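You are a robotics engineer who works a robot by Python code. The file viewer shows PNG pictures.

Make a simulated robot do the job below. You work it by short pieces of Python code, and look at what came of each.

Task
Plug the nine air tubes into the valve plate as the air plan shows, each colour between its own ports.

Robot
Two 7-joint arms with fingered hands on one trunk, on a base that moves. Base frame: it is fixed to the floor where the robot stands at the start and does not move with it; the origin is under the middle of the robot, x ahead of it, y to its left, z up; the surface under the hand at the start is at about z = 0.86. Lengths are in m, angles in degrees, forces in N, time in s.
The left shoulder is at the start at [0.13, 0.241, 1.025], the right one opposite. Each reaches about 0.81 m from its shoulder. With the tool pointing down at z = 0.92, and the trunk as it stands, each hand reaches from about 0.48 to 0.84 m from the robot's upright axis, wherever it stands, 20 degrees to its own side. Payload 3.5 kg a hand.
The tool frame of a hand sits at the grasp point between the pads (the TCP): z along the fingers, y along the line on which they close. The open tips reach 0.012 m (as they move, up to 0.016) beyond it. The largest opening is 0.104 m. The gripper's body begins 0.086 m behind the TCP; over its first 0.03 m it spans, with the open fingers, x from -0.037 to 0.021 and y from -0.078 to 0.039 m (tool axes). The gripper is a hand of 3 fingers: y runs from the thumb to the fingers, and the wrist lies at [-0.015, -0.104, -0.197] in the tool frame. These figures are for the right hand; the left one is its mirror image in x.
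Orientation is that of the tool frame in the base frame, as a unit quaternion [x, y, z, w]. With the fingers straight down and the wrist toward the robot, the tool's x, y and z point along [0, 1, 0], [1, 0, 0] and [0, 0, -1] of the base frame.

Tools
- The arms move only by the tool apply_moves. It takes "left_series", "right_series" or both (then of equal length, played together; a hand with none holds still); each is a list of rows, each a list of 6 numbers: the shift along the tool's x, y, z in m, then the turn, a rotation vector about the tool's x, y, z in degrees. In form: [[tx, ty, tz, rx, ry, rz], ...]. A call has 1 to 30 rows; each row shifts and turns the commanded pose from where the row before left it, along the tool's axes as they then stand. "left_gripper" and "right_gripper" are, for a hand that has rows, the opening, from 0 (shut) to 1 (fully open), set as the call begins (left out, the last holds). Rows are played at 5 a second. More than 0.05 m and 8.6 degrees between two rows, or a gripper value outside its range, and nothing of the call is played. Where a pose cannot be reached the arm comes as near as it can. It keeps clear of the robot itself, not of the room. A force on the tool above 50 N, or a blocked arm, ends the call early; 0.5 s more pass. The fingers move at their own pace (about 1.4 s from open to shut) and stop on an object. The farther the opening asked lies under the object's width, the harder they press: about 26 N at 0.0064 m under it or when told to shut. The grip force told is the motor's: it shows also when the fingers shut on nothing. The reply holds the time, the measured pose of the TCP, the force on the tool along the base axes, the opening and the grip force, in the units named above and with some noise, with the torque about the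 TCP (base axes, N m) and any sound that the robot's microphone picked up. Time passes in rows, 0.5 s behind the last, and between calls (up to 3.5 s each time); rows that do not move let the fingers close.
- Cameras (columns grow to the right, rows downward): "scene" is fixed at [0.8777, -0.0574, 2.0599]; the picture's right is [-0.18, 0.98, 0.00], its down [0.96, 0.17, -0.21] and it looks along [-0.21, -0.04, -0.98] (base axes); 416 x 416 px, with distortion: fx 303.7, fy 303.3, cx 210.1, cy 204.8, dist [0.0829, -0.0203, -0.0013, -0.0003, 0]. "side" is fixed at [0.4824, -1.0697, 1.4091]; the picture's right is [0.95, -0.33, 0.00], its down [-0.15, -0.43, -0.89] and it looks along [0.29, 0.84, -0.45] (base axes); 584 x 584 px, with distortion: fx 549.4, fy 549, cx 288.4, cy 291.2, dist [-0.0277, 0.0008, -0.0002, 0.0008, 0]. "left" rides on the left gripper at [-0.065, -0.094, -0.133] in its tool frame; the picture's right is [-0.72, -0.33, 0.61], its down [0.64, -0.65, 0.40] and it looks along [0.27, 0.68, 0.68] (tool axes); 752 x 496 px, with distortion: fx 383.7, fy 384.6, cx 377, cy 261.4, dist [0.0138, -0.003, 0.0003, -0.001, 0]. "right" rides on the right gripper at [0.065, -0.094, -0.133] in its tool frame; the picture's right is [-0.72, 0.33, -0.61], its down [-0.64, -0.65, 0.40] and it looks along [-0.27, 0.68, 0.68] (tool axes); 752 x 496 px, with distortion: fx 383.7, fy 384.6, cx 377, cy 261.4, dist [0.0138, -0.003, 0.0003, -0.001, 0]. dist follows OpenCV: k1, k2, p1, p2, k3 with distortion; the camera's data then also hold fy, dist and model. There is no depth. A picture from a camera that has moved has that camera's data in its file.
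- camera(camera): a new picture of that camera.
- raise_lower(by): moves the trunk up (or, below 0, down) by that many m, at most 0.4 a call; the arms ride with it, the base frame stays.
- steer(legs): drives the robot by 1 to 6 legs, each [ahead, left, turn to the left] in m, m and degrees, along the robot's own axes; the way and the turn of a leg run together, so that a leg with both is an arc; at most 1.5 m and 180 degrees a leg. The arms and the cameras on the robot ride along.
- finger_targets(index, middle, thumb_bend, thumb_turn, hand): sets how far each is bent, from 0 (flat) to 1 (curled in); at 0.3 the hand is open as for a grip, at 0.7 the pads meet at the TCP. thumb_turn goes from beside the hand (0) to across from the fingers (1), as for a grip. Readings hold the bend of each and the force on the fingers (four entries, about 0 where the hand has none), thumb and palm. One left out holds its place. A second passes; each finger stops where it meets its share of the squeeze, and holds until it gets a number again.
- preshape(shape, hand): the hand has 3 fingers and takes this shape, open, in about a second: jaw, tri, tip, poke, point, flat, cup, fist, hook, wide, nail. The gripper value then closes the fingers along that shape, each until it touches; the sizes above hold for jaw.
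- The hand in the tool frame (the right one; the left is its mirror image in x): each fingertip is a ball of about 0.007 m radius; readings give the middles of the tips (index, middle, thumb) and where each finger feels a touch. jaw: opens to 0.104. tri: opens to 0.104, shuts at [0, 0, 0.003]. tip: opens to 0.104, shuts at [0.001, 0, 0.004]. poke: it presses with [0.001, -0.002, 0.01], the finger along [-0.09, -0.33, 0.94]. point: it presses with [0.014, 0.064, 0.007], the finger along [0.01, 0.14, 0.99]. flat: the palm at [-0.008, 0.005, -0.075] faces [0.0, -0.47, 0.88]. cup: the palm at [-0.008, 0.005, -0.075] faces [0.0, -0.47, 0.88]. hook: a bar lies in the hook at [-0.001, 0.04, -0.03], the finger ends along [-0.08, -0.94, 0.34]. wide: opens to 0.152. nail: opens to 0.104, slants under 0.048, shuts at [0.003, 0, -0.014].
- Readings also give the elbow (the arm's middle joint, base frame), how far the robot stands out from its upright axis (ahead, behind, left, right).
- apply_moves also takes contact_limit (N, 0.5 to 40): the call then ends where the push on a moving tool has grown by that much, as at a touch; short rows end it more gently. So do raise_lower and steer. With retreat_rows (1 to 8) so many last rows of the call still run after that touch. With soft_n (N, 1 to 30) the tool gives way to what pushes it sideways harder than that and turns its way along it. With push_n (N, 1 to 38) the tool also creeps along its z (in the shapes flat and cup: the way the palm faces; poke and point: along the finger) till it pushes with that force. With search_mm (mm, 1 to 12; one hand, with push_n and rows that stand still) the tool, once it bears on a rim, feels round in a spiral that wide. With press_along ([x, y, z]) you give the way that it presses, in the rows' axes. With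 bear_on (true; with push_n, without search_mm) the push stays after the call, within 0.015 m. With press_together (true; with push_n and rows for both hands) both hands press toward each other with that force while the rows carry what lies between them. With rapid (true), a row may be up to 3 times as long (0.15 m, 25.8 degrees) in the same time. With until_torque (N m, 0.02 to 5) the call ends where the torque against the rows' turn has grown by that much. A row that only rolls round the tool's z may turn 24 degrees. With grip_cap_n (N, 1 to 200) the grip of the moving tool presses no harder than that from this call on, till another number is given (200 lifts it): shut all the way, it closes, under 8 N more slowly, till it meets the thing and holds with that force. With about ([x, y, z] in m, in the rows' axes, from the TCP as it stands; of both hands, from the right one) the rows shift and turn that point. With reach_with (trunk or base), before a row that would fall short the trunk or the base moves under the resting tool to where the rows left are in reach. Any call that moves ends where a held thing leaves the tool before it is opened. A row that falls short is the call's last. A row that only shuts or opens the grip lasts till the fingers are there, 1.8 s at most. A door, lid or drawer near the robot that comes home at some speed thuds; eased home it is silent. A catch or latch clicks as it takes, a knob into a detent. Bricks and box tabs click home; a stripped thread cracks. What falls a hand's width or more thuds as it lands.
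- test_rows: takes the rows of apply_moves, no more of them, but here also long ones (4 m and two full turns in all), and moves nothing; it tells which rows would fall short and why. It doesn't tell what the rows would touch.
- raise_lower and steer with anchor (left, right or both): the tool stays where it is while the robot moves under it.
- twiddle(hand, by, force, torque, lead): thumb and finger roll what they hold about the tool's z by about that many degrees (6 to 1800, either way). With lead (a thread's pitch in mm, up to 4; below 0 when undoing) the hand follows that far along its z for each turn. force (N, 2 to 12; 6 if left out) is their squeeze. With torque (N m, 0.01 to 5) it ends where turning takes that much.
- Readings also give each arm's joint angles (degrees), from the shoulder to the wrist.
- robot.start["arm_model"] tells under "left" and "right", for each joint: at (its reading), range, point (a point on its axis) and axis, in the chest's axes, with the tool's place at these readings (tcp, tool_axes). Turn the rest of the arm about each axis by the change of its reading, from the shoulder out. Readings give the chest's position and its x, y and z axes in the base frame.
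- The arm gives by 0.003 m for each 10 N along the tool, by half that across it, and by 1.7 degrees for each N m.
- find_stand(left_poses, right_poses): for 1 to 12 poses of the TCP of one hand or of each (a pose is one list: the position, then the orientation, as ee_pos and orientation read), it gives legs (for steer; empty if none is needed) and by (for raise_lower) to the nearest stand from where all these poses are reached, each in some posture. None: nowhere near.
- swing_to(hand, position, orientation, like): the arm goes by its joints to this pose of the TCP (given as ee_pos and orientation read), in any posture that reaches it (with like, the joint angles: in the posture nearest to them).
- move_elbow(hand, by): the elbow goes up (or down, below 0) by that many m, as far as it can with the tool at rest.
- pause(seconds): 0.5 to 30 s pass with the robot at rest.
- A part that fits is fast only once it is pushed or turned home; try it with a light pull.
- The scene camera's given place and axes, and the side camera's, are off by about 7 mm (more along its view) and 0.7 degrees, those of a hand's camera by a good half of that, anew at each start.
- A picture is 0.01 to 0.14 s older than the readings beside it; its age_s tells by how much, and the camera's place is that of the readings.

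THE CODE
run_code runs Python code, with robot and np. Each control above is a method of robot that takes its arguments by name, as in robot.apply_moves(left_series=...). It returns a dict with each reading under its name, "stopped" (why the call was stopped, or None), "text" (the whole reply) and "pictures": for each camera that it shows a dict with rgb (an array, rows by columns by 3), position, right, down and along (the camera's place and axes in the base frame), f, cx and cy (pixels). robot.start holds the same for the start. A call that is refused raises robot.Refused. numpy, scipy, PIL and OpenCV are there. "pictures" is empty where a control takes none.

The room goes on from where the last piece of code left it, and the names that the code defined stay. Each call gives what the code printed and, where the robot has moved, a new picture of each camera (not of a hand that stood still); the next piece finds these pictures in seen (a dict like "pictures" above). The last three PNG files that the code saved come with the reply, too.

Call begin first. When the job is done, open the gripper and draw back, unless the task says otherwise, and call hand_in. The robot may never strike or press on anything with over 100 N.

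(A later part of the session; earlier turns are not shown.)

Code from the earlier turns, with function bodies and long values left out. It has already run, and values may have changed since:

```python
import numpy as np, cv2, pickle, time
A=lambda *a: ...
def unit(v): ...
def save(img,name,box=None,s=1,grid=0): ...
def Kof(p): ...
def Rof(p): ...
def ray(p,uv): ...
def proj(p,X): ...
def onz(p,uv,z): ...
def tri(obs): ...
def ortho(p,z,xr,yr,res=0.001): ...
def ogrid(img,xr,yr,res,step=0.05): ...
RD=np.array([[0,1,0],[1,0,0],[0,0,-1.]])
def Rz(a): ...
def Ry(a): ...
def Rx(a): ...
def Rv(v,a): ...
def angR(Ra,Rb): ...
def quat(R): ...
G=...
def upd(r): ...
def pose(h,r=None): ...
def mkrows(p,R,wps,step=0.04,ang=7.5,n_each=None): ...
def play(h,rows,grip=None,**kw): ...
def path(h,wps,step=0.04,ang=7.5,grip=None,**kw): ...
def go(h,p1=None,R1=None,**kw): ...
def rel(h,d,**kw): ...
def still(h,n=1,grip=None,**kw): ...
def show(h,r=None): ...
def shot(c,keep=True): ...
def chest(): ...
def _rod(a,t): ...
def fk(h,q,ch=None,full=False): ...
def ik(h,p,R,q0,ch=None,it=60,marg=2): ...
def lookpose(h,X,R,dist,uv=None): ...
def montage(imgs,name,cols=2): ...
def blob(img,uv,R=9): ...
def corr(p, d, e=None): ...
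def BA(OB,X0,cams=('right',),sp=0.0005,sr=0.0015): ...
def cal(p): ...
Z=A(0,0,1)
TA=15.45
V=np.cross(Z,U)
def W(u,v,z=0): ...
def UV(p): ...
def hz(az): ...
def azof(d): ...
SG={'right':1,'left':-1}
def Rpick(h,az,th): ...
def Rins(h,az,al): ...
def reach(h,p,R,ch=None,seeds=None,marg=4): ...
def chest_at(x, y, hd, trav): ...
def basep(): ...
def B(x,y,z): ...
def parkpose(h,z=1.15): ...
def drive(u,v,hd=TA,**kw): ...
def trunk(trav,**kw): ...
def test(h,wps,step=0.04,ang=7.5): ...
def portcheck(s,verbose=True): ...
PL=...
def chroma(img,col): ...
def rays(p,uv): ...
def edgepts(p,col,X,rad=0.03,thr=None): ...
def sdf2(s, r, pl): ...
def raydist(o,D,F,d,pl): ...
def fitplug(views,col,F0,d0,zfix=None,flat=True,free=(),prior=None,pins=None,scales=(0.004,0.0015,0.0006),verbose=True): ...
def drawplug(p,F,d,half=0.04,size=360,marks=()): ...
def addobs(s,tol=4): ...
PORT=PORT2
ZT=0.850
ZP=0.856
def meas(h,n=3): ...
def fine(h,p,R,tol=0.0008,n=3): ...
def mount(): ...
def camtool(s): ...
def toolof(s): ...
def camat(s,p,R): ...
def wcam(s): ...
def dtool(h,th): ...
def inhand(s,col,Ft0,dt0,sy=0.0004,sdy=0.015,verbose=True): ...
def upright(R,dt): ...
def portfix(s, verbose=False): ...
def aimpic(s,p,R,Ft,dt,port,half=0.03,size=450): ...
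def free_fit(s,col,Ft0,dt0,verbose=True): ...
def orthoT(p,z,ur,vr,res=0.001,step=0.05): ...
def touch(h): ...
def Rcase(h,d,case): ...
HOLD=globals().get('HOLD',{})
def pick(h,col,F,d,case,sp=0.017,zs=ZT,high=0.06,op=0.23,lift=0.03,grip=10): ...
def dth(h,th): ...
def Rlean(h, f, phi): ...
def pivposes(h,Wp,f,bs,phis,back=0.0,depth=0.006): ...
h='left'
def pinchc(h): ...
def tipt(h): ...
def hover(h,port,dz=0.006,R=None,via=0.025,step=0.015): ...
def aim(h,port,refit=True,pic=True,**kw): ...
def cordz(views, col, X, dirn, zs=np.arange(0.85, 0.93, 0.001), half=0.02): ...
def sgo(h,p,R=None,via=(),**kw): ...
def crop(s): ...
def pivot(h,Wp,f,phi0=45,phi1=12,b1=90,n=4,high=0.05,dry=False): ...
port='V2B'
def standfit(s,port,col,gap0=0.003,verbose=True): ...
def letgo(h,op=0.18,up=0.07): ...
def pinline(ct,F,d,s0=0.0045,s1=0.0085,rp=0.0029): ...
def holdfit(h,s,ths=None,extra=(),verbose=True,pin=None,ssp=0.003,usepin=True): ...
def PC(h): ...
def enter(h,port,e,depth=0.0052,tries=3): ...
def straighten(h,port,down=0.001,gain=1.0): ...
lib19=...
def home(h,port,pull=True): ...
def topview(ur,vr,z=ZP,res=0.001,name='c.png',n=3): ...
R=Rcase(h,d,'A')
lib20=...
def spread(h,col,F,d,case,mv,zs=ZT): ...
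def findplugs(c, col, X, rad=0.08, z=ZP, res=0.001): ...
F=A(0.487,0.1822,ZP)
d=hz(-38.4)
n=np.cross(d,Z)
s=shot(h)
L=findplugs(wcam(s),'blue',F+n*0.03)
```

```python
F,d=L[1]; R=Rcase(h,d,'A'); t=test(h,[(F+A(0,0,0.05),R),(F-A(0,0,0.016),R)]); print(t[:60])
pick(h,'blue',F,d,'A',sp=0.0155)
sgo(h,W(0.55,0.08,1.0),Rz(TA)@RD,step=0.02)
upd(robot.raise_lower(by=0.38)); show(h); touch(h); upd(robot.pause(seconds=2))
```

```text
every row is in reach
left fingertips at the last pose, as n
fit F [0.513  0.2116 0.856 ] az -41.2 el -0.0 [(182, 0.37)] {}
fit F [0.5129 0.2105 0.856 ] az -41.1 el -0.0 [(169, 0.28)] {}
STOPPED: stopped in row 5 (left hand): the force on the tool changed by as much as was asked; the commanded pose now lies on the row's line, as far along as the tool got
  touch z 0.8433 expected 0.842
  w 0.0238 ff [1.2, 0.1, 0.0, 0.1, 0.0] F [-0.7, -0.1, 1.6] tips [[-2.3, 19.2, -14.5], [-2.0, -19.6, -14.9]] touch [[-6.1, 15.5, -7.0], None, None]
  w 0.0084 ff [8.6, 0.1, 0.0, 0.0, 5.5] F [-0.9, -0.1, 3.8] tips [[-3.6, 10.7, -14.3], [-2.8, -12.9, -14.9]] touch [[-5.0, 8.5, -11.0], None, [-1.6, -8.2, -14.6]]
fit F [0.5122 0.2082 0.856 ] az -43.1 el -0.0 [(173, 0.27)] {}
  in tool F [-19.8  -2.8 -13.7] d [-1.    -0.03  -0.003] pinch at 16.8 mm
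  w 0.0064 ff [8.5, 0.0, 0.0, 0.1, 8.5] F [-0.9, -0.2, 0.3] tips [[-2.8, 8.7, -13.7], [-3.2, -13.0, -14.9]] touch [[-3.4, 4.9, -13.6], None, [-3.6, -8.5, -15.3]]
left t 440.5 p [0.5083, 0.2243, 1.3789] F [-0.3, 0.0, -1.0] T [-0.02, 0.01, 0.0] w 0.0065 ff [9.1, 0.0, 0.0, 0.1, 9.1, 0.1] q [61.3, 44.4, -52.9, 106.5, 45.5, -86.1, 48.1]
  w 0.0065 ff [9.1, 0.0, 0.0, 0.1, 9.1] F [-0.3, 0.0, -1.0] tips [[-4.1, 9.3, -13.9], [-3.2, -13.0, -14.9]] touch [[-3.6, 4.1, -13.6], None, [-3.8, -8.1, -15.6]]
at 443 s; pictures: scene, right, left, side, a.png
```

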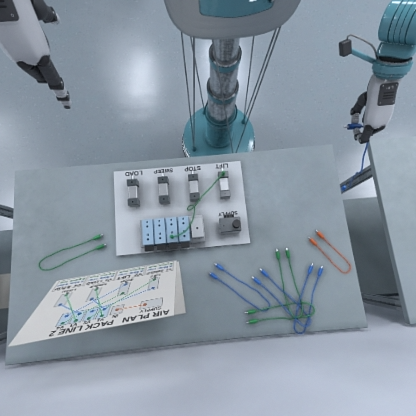

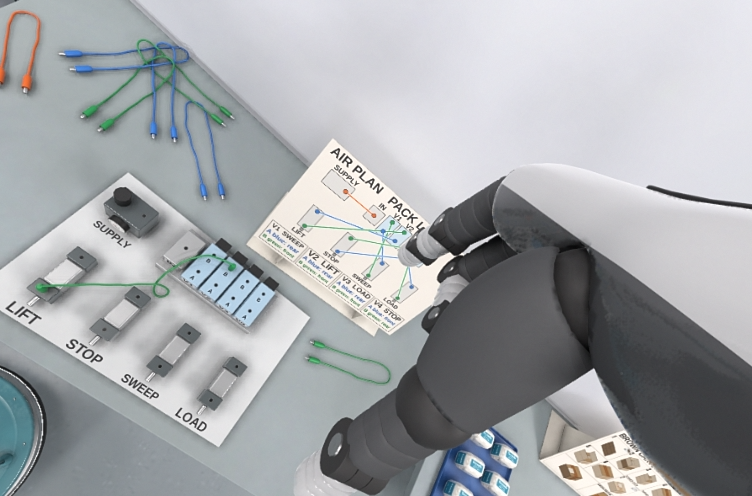

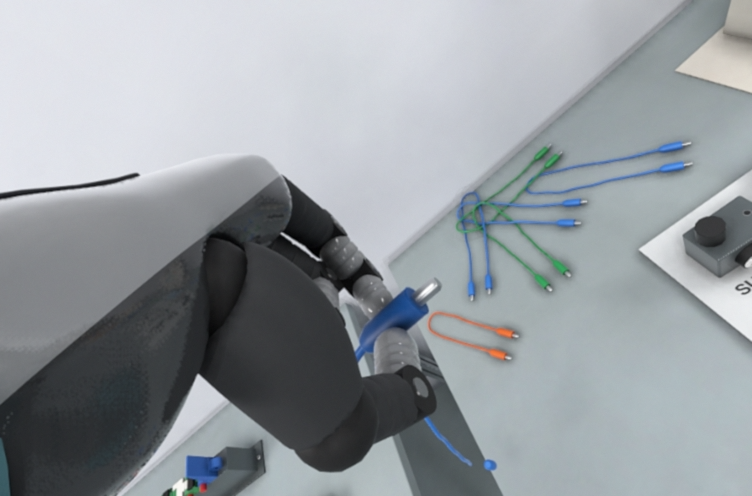

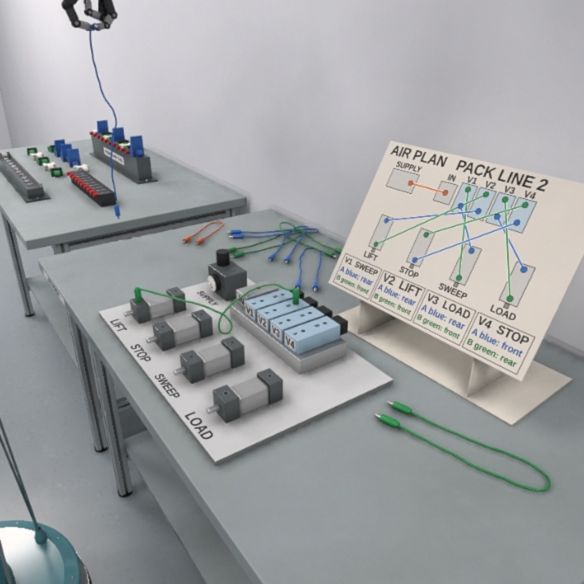

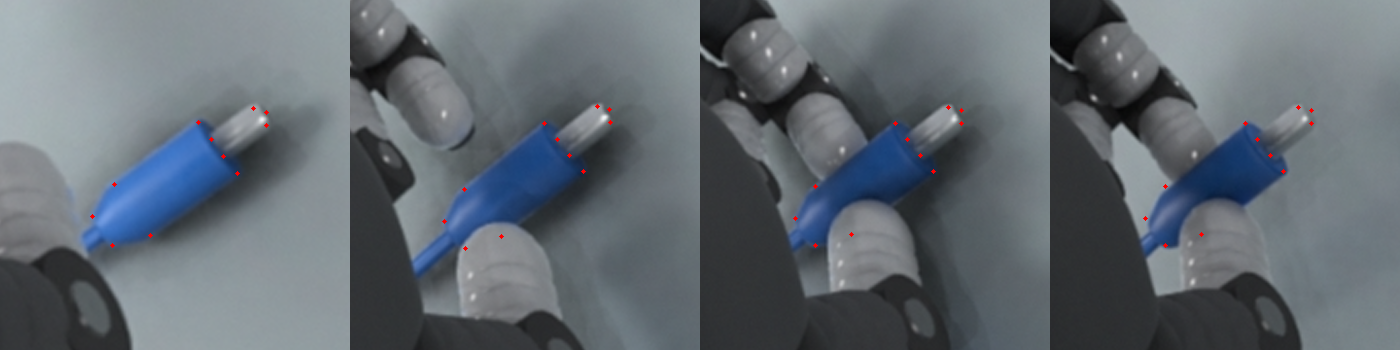

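```python
sd=cal(shot('side',False)); o,dd=ray(sd,(118,218)); t=(0.24-o[1])/dd[1]; print('free tip',o+dd*t)
b,t=basep(); cz=G['st']['chest position'][2]
sgo('right',B(0.36,-0.50,cz+0.03),Rz(t-25)@Ry(10)@RD); show('right')
sgo(h,B(0.48,0.15,1.45),step=0.02)
drive(0.04,-0.68)
sgo(h,W(0.54,-0.78,1.45),step=0.015); upd(robot.pause(seconds=3)); show(h)
```

```text
free tip [0.5054 0.24   0.9746]
right t 448.2 p [0.5576, -0.5207, 1.6138] F [-0.2, 0.0, -0.8] T [0.02, -0.01, 0.0] w 0.1042 ff [0.0, 0.0, 0.0, 0.0, 0.0, 0.0] q [111.6, 77.9, -66.6, 93.8, 79.0, -113.2, 34.2]
base [ 0.0385 -0.6771] 15.7
left t 461.0 p [0.7286, -0.6109, 1.4506] F [0.3, -0.3, 0.3] T [-0.01, 0.01, 0.01] w 0.0068 ff [10.3, 0.0, 0.0, 0.1, 10.1, 0.0] q [92.4, -8.1, -81.6, 70.5, 53.2, -89.8, 75.8]
at 461 s; pictures: scene, right, left, side
```

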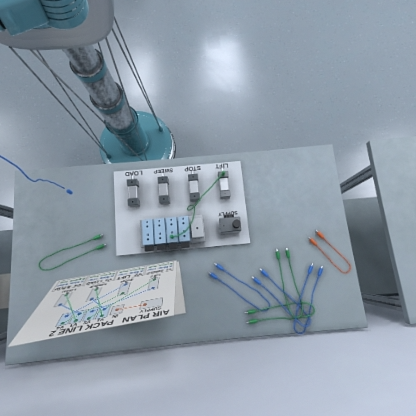

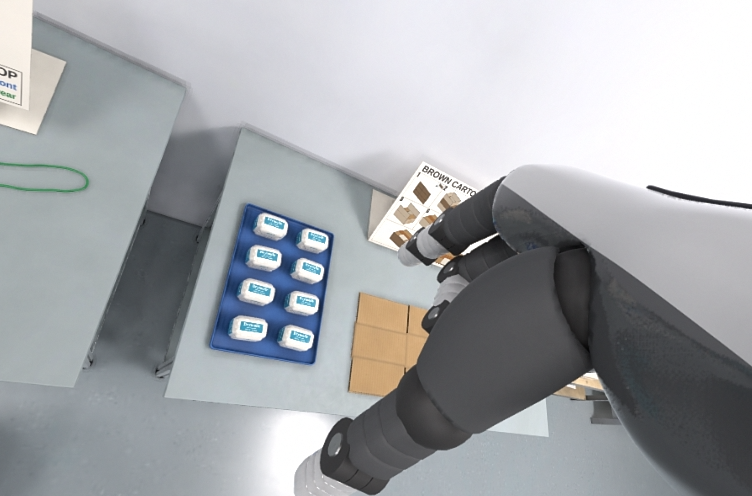

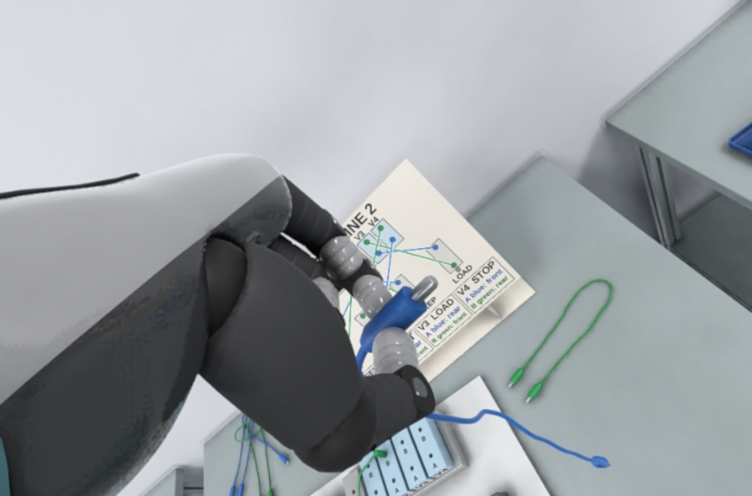

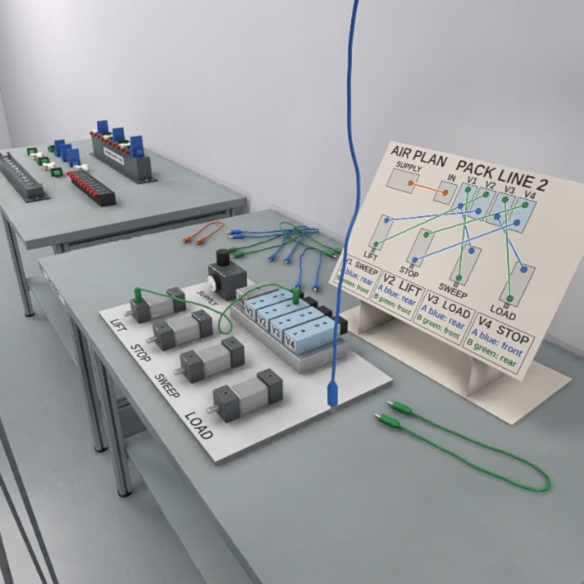

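```python
X,er=tri([(cal(shot('side',False)),(333,408)),(cal(shot('scene',False)),(73,193))]); print('free tip',UV(X),er)
drop=X[2]-ZT
upd(robot.raise_lower(by=-float(drop)+0.005)); z=pose(h)[0][2]
sgo(h,W(0.54,-0.75,z-0.05),step=0.01)
upd(robot.raise_lower(by=-0.1)); z=pose(h)[0][2]
sgo(h,W(0.55,-0.66,z-0.03),step=0.012)
trunk(0.25,anchor='left')
sgo(h,W(0.56,-0.56,1.0),step=0.012); still(h,2); touch(h)
s=shot(h); F,d=holdfit(h,s,ths=[-30,-15,0],usepin=False); save(drawplug(camtool(s),F,d,0.03,400),'a.png'); show('right')
```

```text
free tip [ 0.5293 -0.7485  0.976 ] [1.7, 1.7]
  w 0.0061 ff [9.4, 0.0, 0.0, 0.1, 9.5] F [0.1, 0.2, -0.3] tips [[-4.5, 8.9, -12.1], [-3.2, -11.9, -15.6]] touch [[-2.4, 5.1, -14.7], None, [-2.9, -7.3, -14.8]]
  hold d [-0.98  0.05 -0.19] th -10.9 sp 16.7 off [-0.4 -0.4  1.8] tip [-31.6  -1.2 -18.1] score 117 
right t 481.4 p [0.6985, -1.0248, 1.179] F [-0.2, 0.9, -0.5] T [0.03, 0.01, 0.03] w 0.1042 ff [0.0, 0.0, 0.1, 0.0, 0.0, 0.0] q [154.3, 86.9, -96.5, 104.0, 85.8, -115.5, 36.3]
at 482 s; pictures: scene, right, left, side, a.png
```

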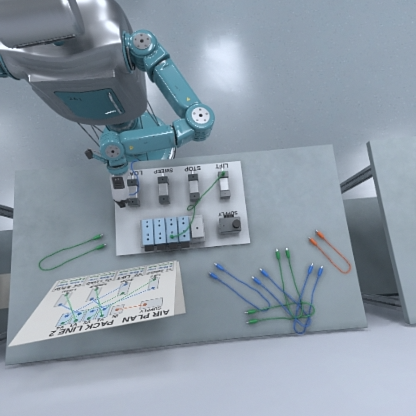

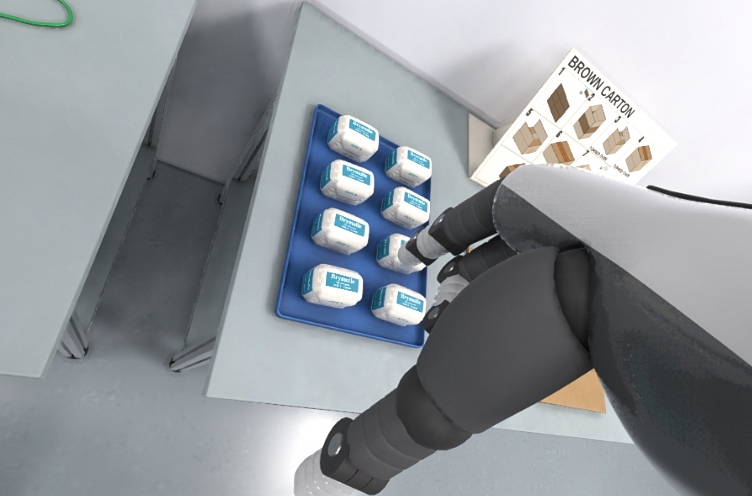

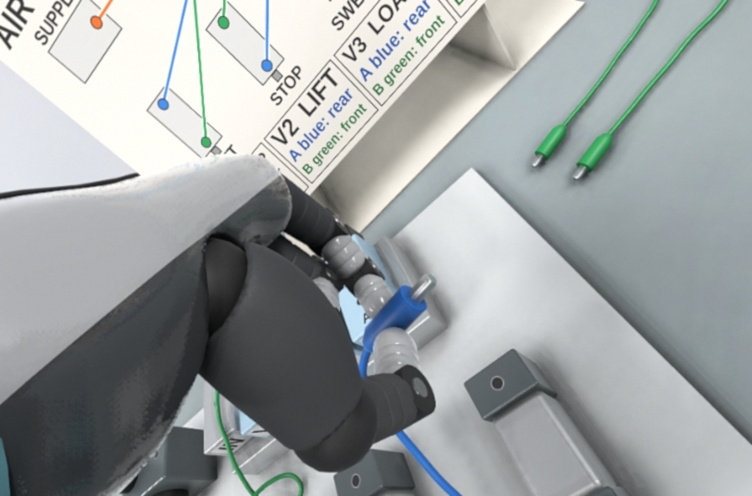

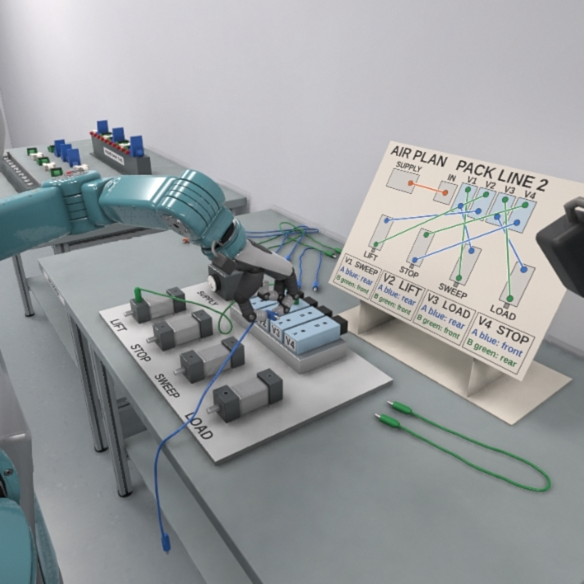

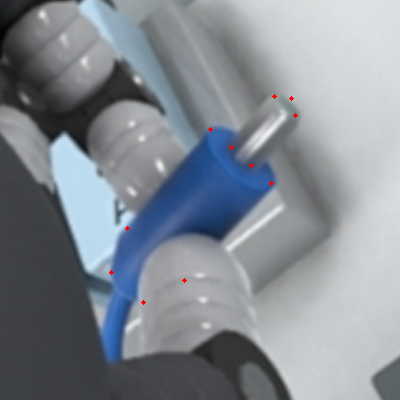

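```python
lib21=r'''
def touchavg(h,n=5):
    T=[];P=[]
    for i in range(n):
        r=upd(robot.pause(seconds=0.5)); t=r.get(h+'_touch')
        if t and t[0] and t[2]: T.append([t[0],t[2]]); P.append(r[h+'_fingertips'][::2])
    T=np.mean(T,0);P=np.mean(P,0); print('  touch mid',(T.mean(0)*1000).round(1),'tips mid',(P.mean(0)*1000).round(1),'grip',r[h+'_finger forces'][0]); return T.mean(0)
'''
exec(lib21); open('lib21.py','w').write(lib21)
touchavg(h)
sgo(h,W(0.50,-0.62,1.06),step=0.015)
upd(robot.raise_lower(by=0.34)); show(h)
drive(0.04,-0.80); z=pose(h)[0][2]
sgo(h,W(0.58,-0.92,1.40),step=0.012); upd(robot.pause(seconds=4))
```

```text
touch mid [ -3.9  -2.  -14.2] tips mid [ -4.2  -2.1 -14.3] grip 9.1
left t 495.2 p [0.648, -0.4637, 1.3998] F [-0.7, 0.4, -0.9] T [0.03, 0.03, -0.04] w 0.0063 ff [10.4, 0.1, 0.0, 0.1, 10.2, 0.1] q [83.8, 19.2, -62.6, 107.1, 52.0, -108.3, 71.1]
base [ 0.041 -0.799] 15.6
at 505 s; pictures: scene, right, left, side
```

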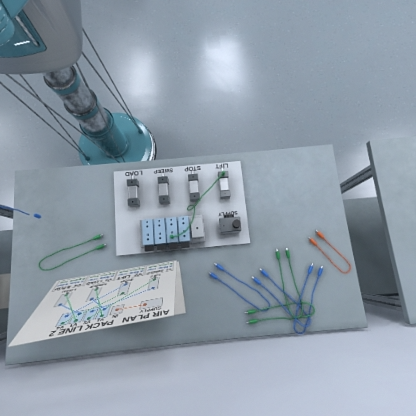

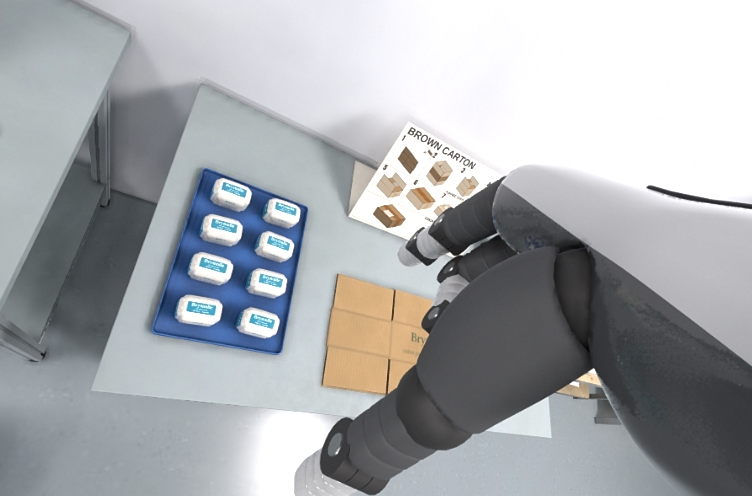

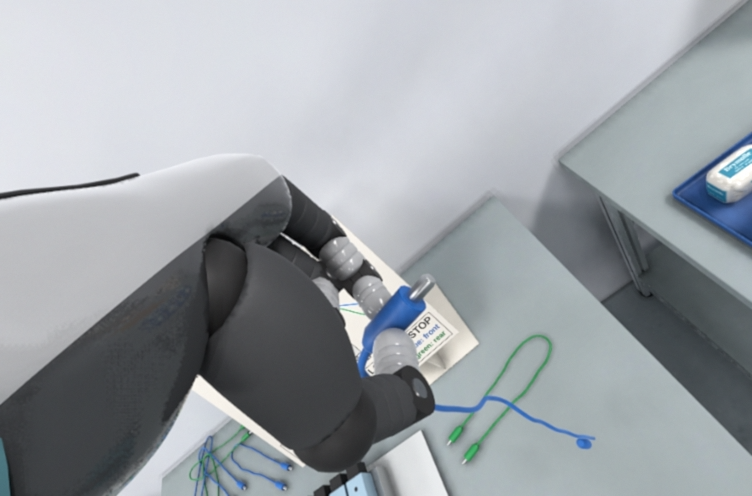

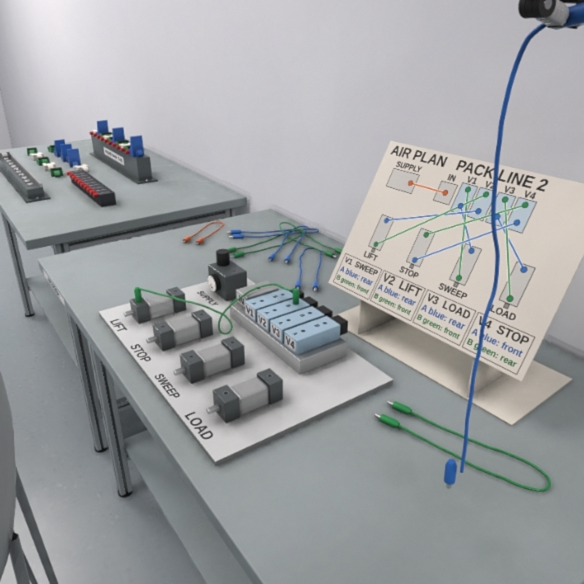

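```python
a=[]
for i in range(8):
    upd(robot.pause(seconds=0.5)); a.append(save(shot('side',False)['rgb'],None,(400,400,520,520),2))
montage(a,'a.png',4); touch(h)
```

```text
w 0.0063 ff [10.2, 0.1, 0.0, 0.1, 10.0] F [0.6, -0.2, -0.5] tips [[-3.0, 9.5, -14.2], [-2.5, -12.3, -15.1]] touch [[-3.6, 4.2, -13.1], None, [-2.2, -7.4, -14.8]]
at 514 s; pictures: scene, side, a.png
```

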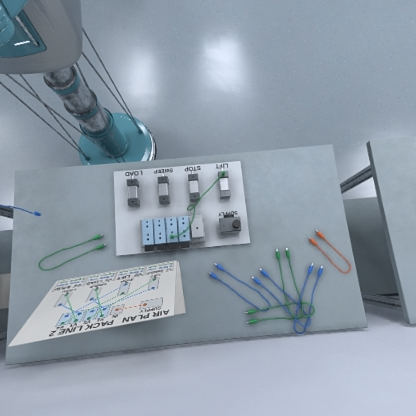

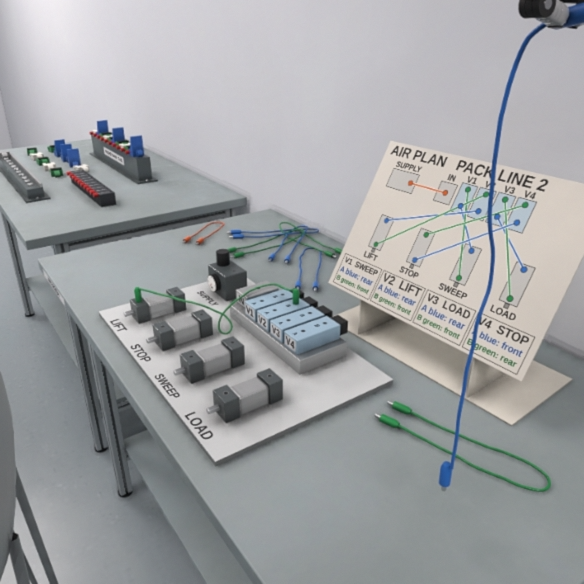

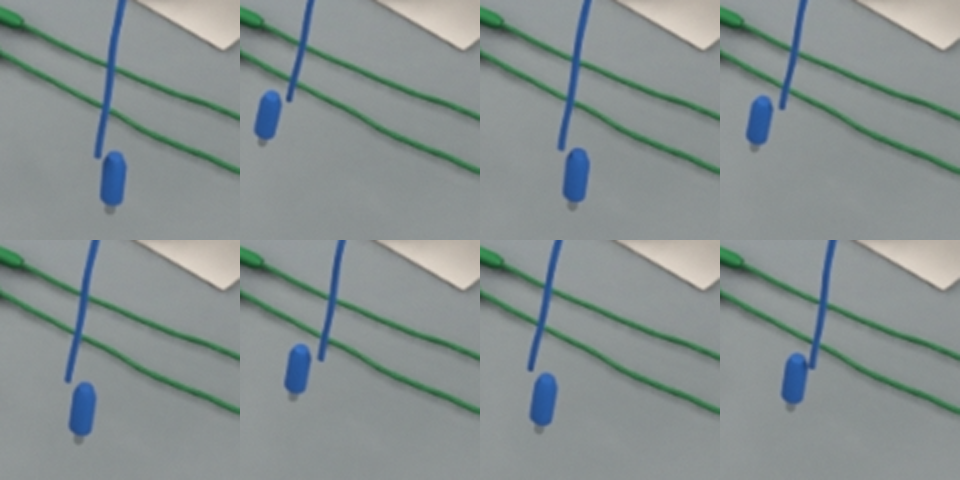

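```python
sgo(h,W(0.58,-0.92,1.318),step=0.008); upd(robot.pause(seconds=1))
sgo(h,W(0.58,-0.67,1.225),via=[(W(0.58,-0.85,1.308),pose(h)[1]),(W(0.58,-0.76,1.28),pose(h)[1])],step=0.012); a=[shot('side',False)['rgb']]
trunk(0.45,anchor='left'); drive(0.05,-0.55,anchor='left')
sgo(h,W(0.57,-0.47,1.03),via=[(W(0.58,-0.57,1.14),pose(h)[1])],step=0.012)
trunk(0.22,anchor='left'); touchavg(h,3); show('right')
save(a[0],'a.png')
```

```text
base [ 0.0497 -0.551 ] 15.9
  touch mid [ -3.   -1.9 -13.9] tips mid [ -3.4  -1.5 -14.8] grip 9.7
right t 547.5 p [0.6863, -0.9032, 1.1454] F [0.1, -0.9, 0.7] T [0.02, 0.01, 0.0] w 0.1042 ff [0.0, 0.0, 0.1, 0.1, 0.1, 0.0] q [167.8, 86.8, -109.7, 104.0, 86.5, -115.0, 36.3]
at 547 s; pictures: scene, right, left, side, a.png
```

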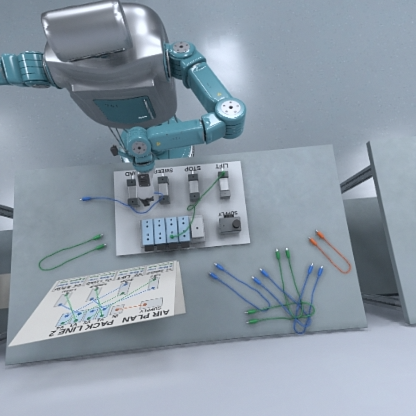

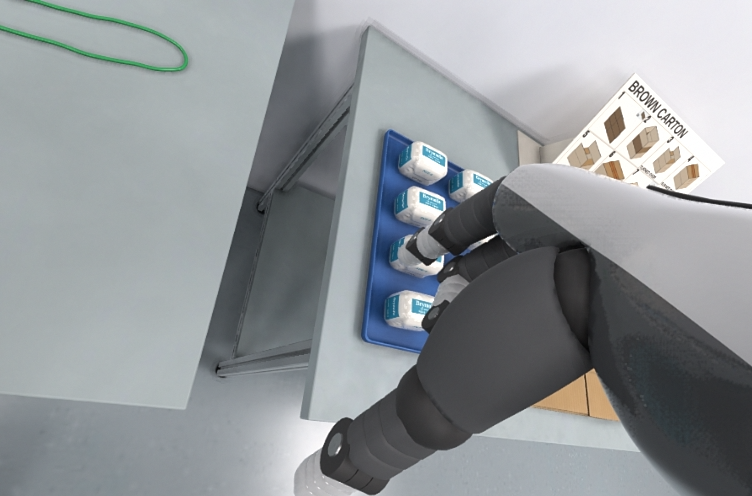

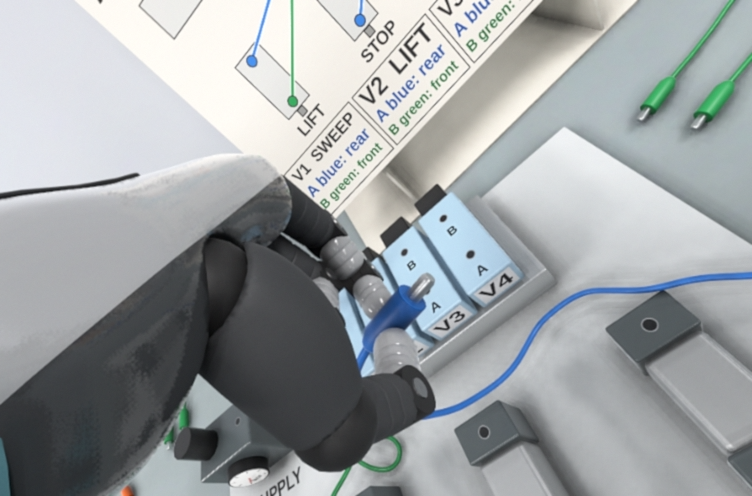

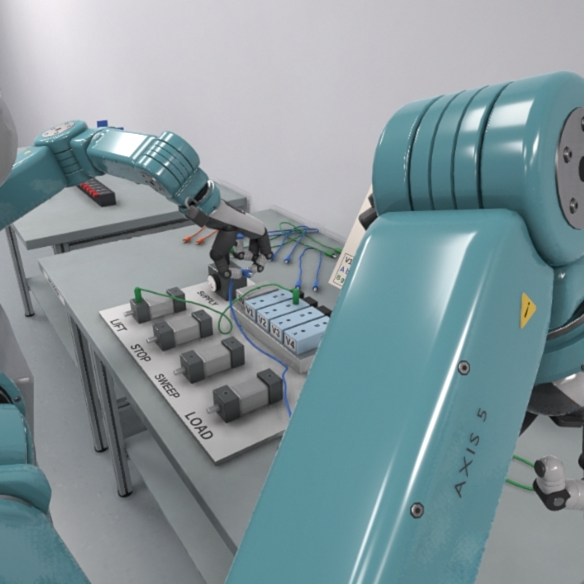

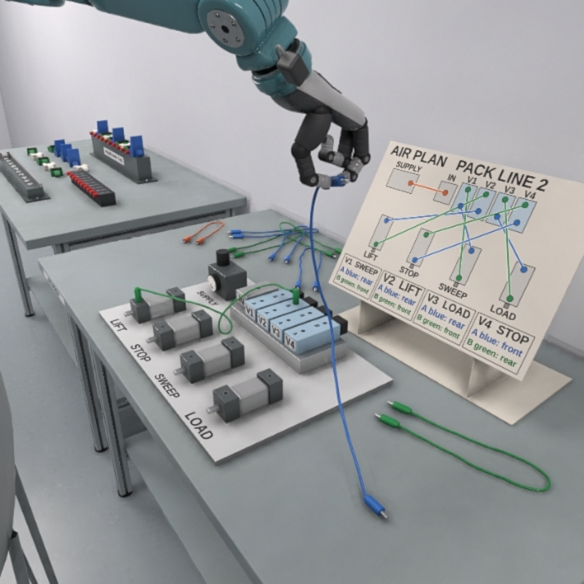

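```python
src=open('lib14.py').read().replace("b0=phi0+max(0,min(H['th'],60))","b0=phi0+min(H['th'],60)").replace("def PC(h): return A(SG[h]*0.003,-0.0016,-0.0145)\n","")
open('lib14.py','w').write(src); exec(src)
s=shot(h); holdfit(h,s,ths=[-20,-10,0],usepin=False); HOLD[h]['th']=max(HOLD[h]['th'],-12)
pivot(h,PORT['SWEEPr']+V*0.020,-V,phi0=50)
port='V3A'
R=upright(pose(h)[1],HOLD[h]['d']); sgo(h,pose(h)[0]+W(0.02,-0.01,0.04),R,step=0.02)
hover(h,port,dz=0.008,via=0.03); touch(h); e=aim(h,port)
```

```text
hold d [-0.98  0.11 -0.14] th -7.9 sp 17.4 off [-0.2 -1.2  0.5] tip [-32.2  -0.2 -18. ] score 66 
  w 0.004 ff [8.2, 0.0, 0.0, 0.0, 7.8] F [-1.0, 2.8, 0.8] tips [[-2.5, 8.4, -13.1], [-3.2, -12.0, -14.6]] touch [[-5.6, 5.3, -9.4], None, [-5.4, -7.9, -12.2]]
  w 0.003 ff [9.7, 0.0, 0.0, 0.0, 10.4] F [-0.3, 1.7, -0.3] tips [[-2.8, 8.3, -12.8], [-0.3, -13.0, -15.0]] touch [[-3.1, 4.7, -9.2], None, [-1.7, -7.4, -10.2]]
  w 0.003 ff [9.8, 0.0, 0.0, 0.1, 10.1] F [0.2, -0.6, -0.2] tips [[-2.8, 8.3, -12.8], [-1.4, -12.5, -14.0]] touch [[-3.7, 4.3, -9.3], None, [-3.3, -7.7, -9.6]]
  hold d [-0.39 -0.11  0.91] th 66.9 sp 17.4 off [ 0.5 -0.5  0.2] tip [-14.   -5.7  12.6] score 130 pin 5.2/0.00*
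  w 0.003 ff [9.7, 0.1, 0.0, 0.1, 10.2] F [0.0, 0.3, -0.5] tips [[-2.8, 8.3, -12.8], [-1.4, -12.5, -14.0]] touch [[-2.7, 3.9, -9.0], None, [-3.2, -8.0, -10.3]]
  hold d [-0.64 -0.02  0.77] th 50.4 sp 10.5 off [-4.6  0.3 -3.8] tip [-21.9  -2.3  -1. ] score 47 pin 1.5/1.30*
 portfix [-0.4  0.4  0.8 -0.1 -0.   0.7] ['V3A', 'V3B', 'V4A', 'V4B'] res 0.12
  tip-port mm (u,v,z) [  3.5 -11.7  18.1] lean deg [  4.2 -16.3] port seen True
at 566 s; pictures: scene, left, side, b.png, a.png
```

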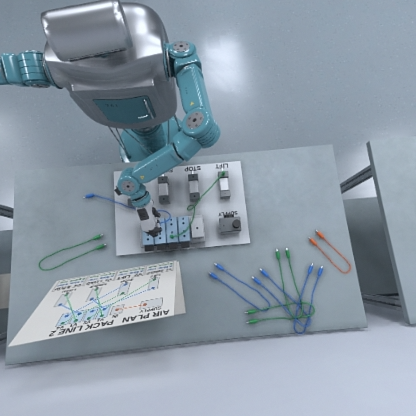

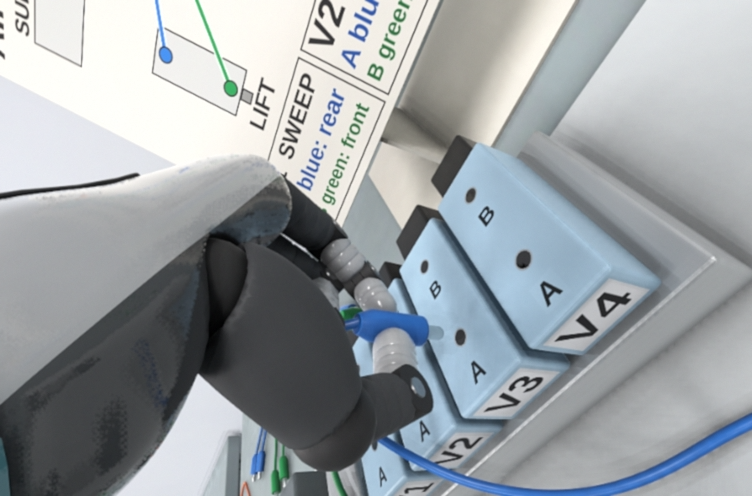

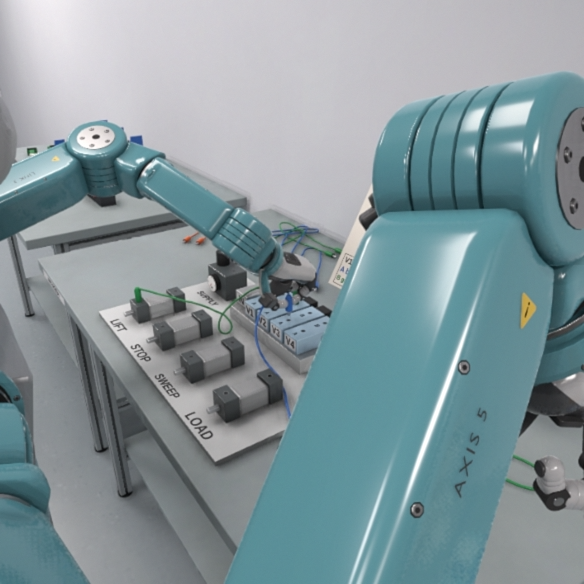

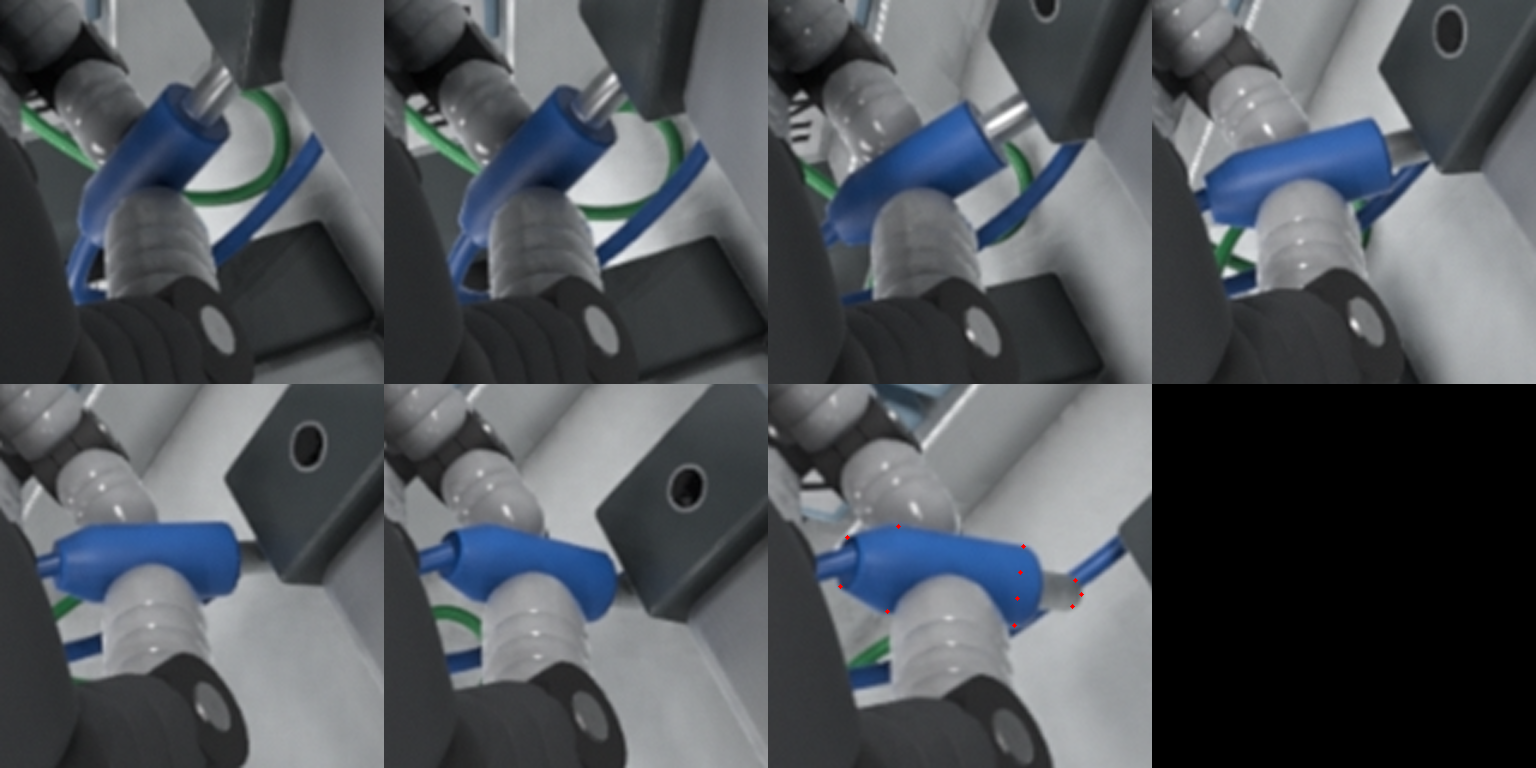

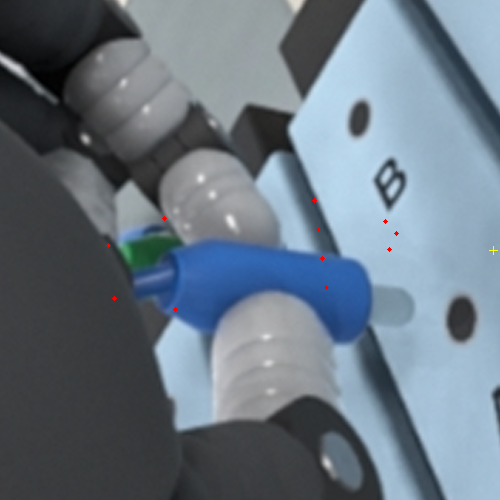

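```python
src=open('lib4.py').read().replace("    cs,_=cv2.findContours","    if col=='blue': t=max(t,0.40)\n    cs,_=cv2.findContours"); open('lib4.py','w').write(src); exec(src)
lib22=r'''
def lost(h):
    f=G['st'][h+'_finger forces']; return max(f[0],f[4])<1.0
def enter(h,port,e,tries=4):
    a=[]; H=HOLD[h]
    for k in range(4):
        dz=max(0.0008,min(e[2]-0.0035,0.004))
        if e[2]-dz<0.0006: break
        if k>0 and np.hypot(e[0],e[1])<0.0005: break
        if np.hypot(e[0],e[1])>0.005: raise RuntimeError('aim far off')
        g=0.9 if k==0 else 0.7
        rel(h,(-g*e[0],-g*e[1],-dz),step=0.002); still(h,1); e=aim(h,port,pic=False)
    a.append(G['aimpic']); G['used'].add(port)
    for k in range(tries):
        if np.hypot(e[0],e[1])>0.004: montage(a,'a.png',4); raise RuntimeError('aim far off')
        if np.hypot(e[0],e[1])>0.0004: rel(h,(-0.8*e[0],-0.8*e[1],-0.0003 if e[2]>0.0005 else 0),step=0.001); still(h,1)
        r=rel(h,(0,0,-0.0045-e[2]),step=0.001,contact_limit=3.0); still(h,2)
        if lost(h): montage(a,'a.png',4); raise RuntimeError('lost')
        e=aim(h,port,pic=False); a.append(G['aimpic'])
        if e[2]<-0.0019 and np.hypot(e[0],e[1])<0.002: break
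    else:
        montage(a[-4:],'a.png',4); raise RuntimeError('not entered')
    for k in range(3):
        d=pose(h)[1]@H['d']
        if np.hypot(d[0],d[1])>0.06: e=straighten(h,port,gain=0.9)
        if e[2]<-0.0045: break
        r=rel(h,(0,0,-0.0025),step=0.001,contact_limit=5); still(h,2); e=aim(h,port,pic=False)
        if lost(h): montage(a,'a.png',4); raise RuntimeError('lost')
        if G['st'][h+'_force'][2]>5.5: break
    touch(h); a.append(G['aimpic']); montage([cv2.resize(x,(375,375),interpolation=cv2.INTER_AREA) for x in a[-4:]],'a.png',4); return e
def aim(h,port,refit=True,pic=True,**kw):
    s=shot(h); H=HOLD[h]
    if refit: holdfit(h,s,verbose=False,**kw)
    pp,RR,o=portfix(s); e=pp+RR@tipt(h)-PORT[port]; d=RR@H['d']; v=H['F']-PC(h); sp=v@H['d']
    print('  tip-port',(UV(e)*1000).round(1),'lean',np.degrees(UV(d)[:2]).round(1),'th %.0f sp %.1f off %.1f'%(H['th'],sp*1000,np.linalg.norm(v-sp*H['d'])*1000),'ports',len(o),port in o,'Fz',G['st'][h+'_force'][2])
    G['aimpic']=aimpic(s,pp,RR,H['F'],H['d'],port,0.035,500)
    if pic: save(G['aimpic'],'a.png')
    return e
def upd(r):
    for k,v in r.items():
        if k!='pictures': G['st'][k]=v
    G['last']=r
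    if r.get('stopped'): print('  (touch)' if 'changed by as much' in r['stopped'] else 'STOPPED: '+r['stopped'])
    for l in r.get('text','').split('\n'):
        if 'sound' in l.lower() or 'heard' in l.lower(): print('  >>',l)
    return r
'''
exec(lib22); open('lib22.py','w').write(lib22)
src=open('lib19.py').read().replace("or G['st'][h+'_gripper_width']<0.003: break","or lost(h): break"); open('lib19.py','w').write(src); exec(src)
HOLD[h]['th']=66; e=aim(h,port)
```

```text
tip-port [1.8 0.9 8.3] lean [ 1.2 -0.2] th 67 sp 17.5 off 0.8 ports 4 True Fz -0.5
at 566 s; pictures: a.png
```

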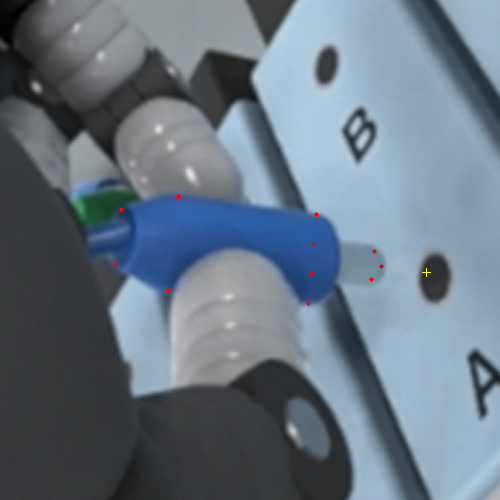

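```python
e=enter(h,port,e)
home(h,port); letgo(h)
sgo(h,W(0.52,-0.60,1.05),Rz(TA-10)@Ry(5)@RD); still(h,1); s=shot(h)
L=findplugs(wcam(s),'blue',W(0.54,-0.74,ZP),0.1)
```

```text
tip-port [-0.3 -0.1  3.8] lean [ 0.6 -0.5] th 66 sp 17.4 off 0.8 ports 4 True Fz -0.6
  tip-port [-0.  -0.6 -3.1] lean [ 1.1 -0.1] th 67 sp 17.5 off 0.7 ports 3 False Fz 2.6
  tip-port [-0.3 -0.9 -4.1] lean [1.  0.1] th 67 sp 17.3 off 0.7 ports 3 False Fz 4.6
  tip-port [-1.5 -0.7 -5.4] lean [-0.7  1.1] th 68 sp 16.9 off 0.7 ports 3 False Fz 5.6
  w 0.0032 ff [10.8, 0.0, 0.1, 0.0, 10.8] F [-0.7, 0.7, 5.6] tips [[-2.8, 8.3, -12.8], [-1.4, -13.1, -15.0]] touch [[-2.7, 4.7, -9.6], None, [-3.8, -8.5, -9.7]]
  >> heard: snap
  F[-1.4, -0.6, 7.1] gap 5.5 pz 22.6 | F[-2.2, 1.1, 9.4] gap 4.8 pz 21.9 | F[0.6, 0.0, 11.7] gap 4.0 pz 21.0 | F[1.3, 2.4, 8.8] gap 0.2 pz 17.2
  pull [3.5, 0.4, -6.0]  standing: gap 0.0 mm xy [-0.  -0.4] lean [ 1.5 -1.3]
  w 0.0188 ff [0.0, 0.0, 0.0, 0.0, 0.0] F [-0.1, -0.5, 0.3] tips [[-3.1, 17.4, -14.8], [-1.8, -16.5, -14.8]] touch None
  plug blue [ 0.5112 -0.7491] az rel -82 score 112
at 591 s; pictures: scene, left, side, a.png, b.png
```

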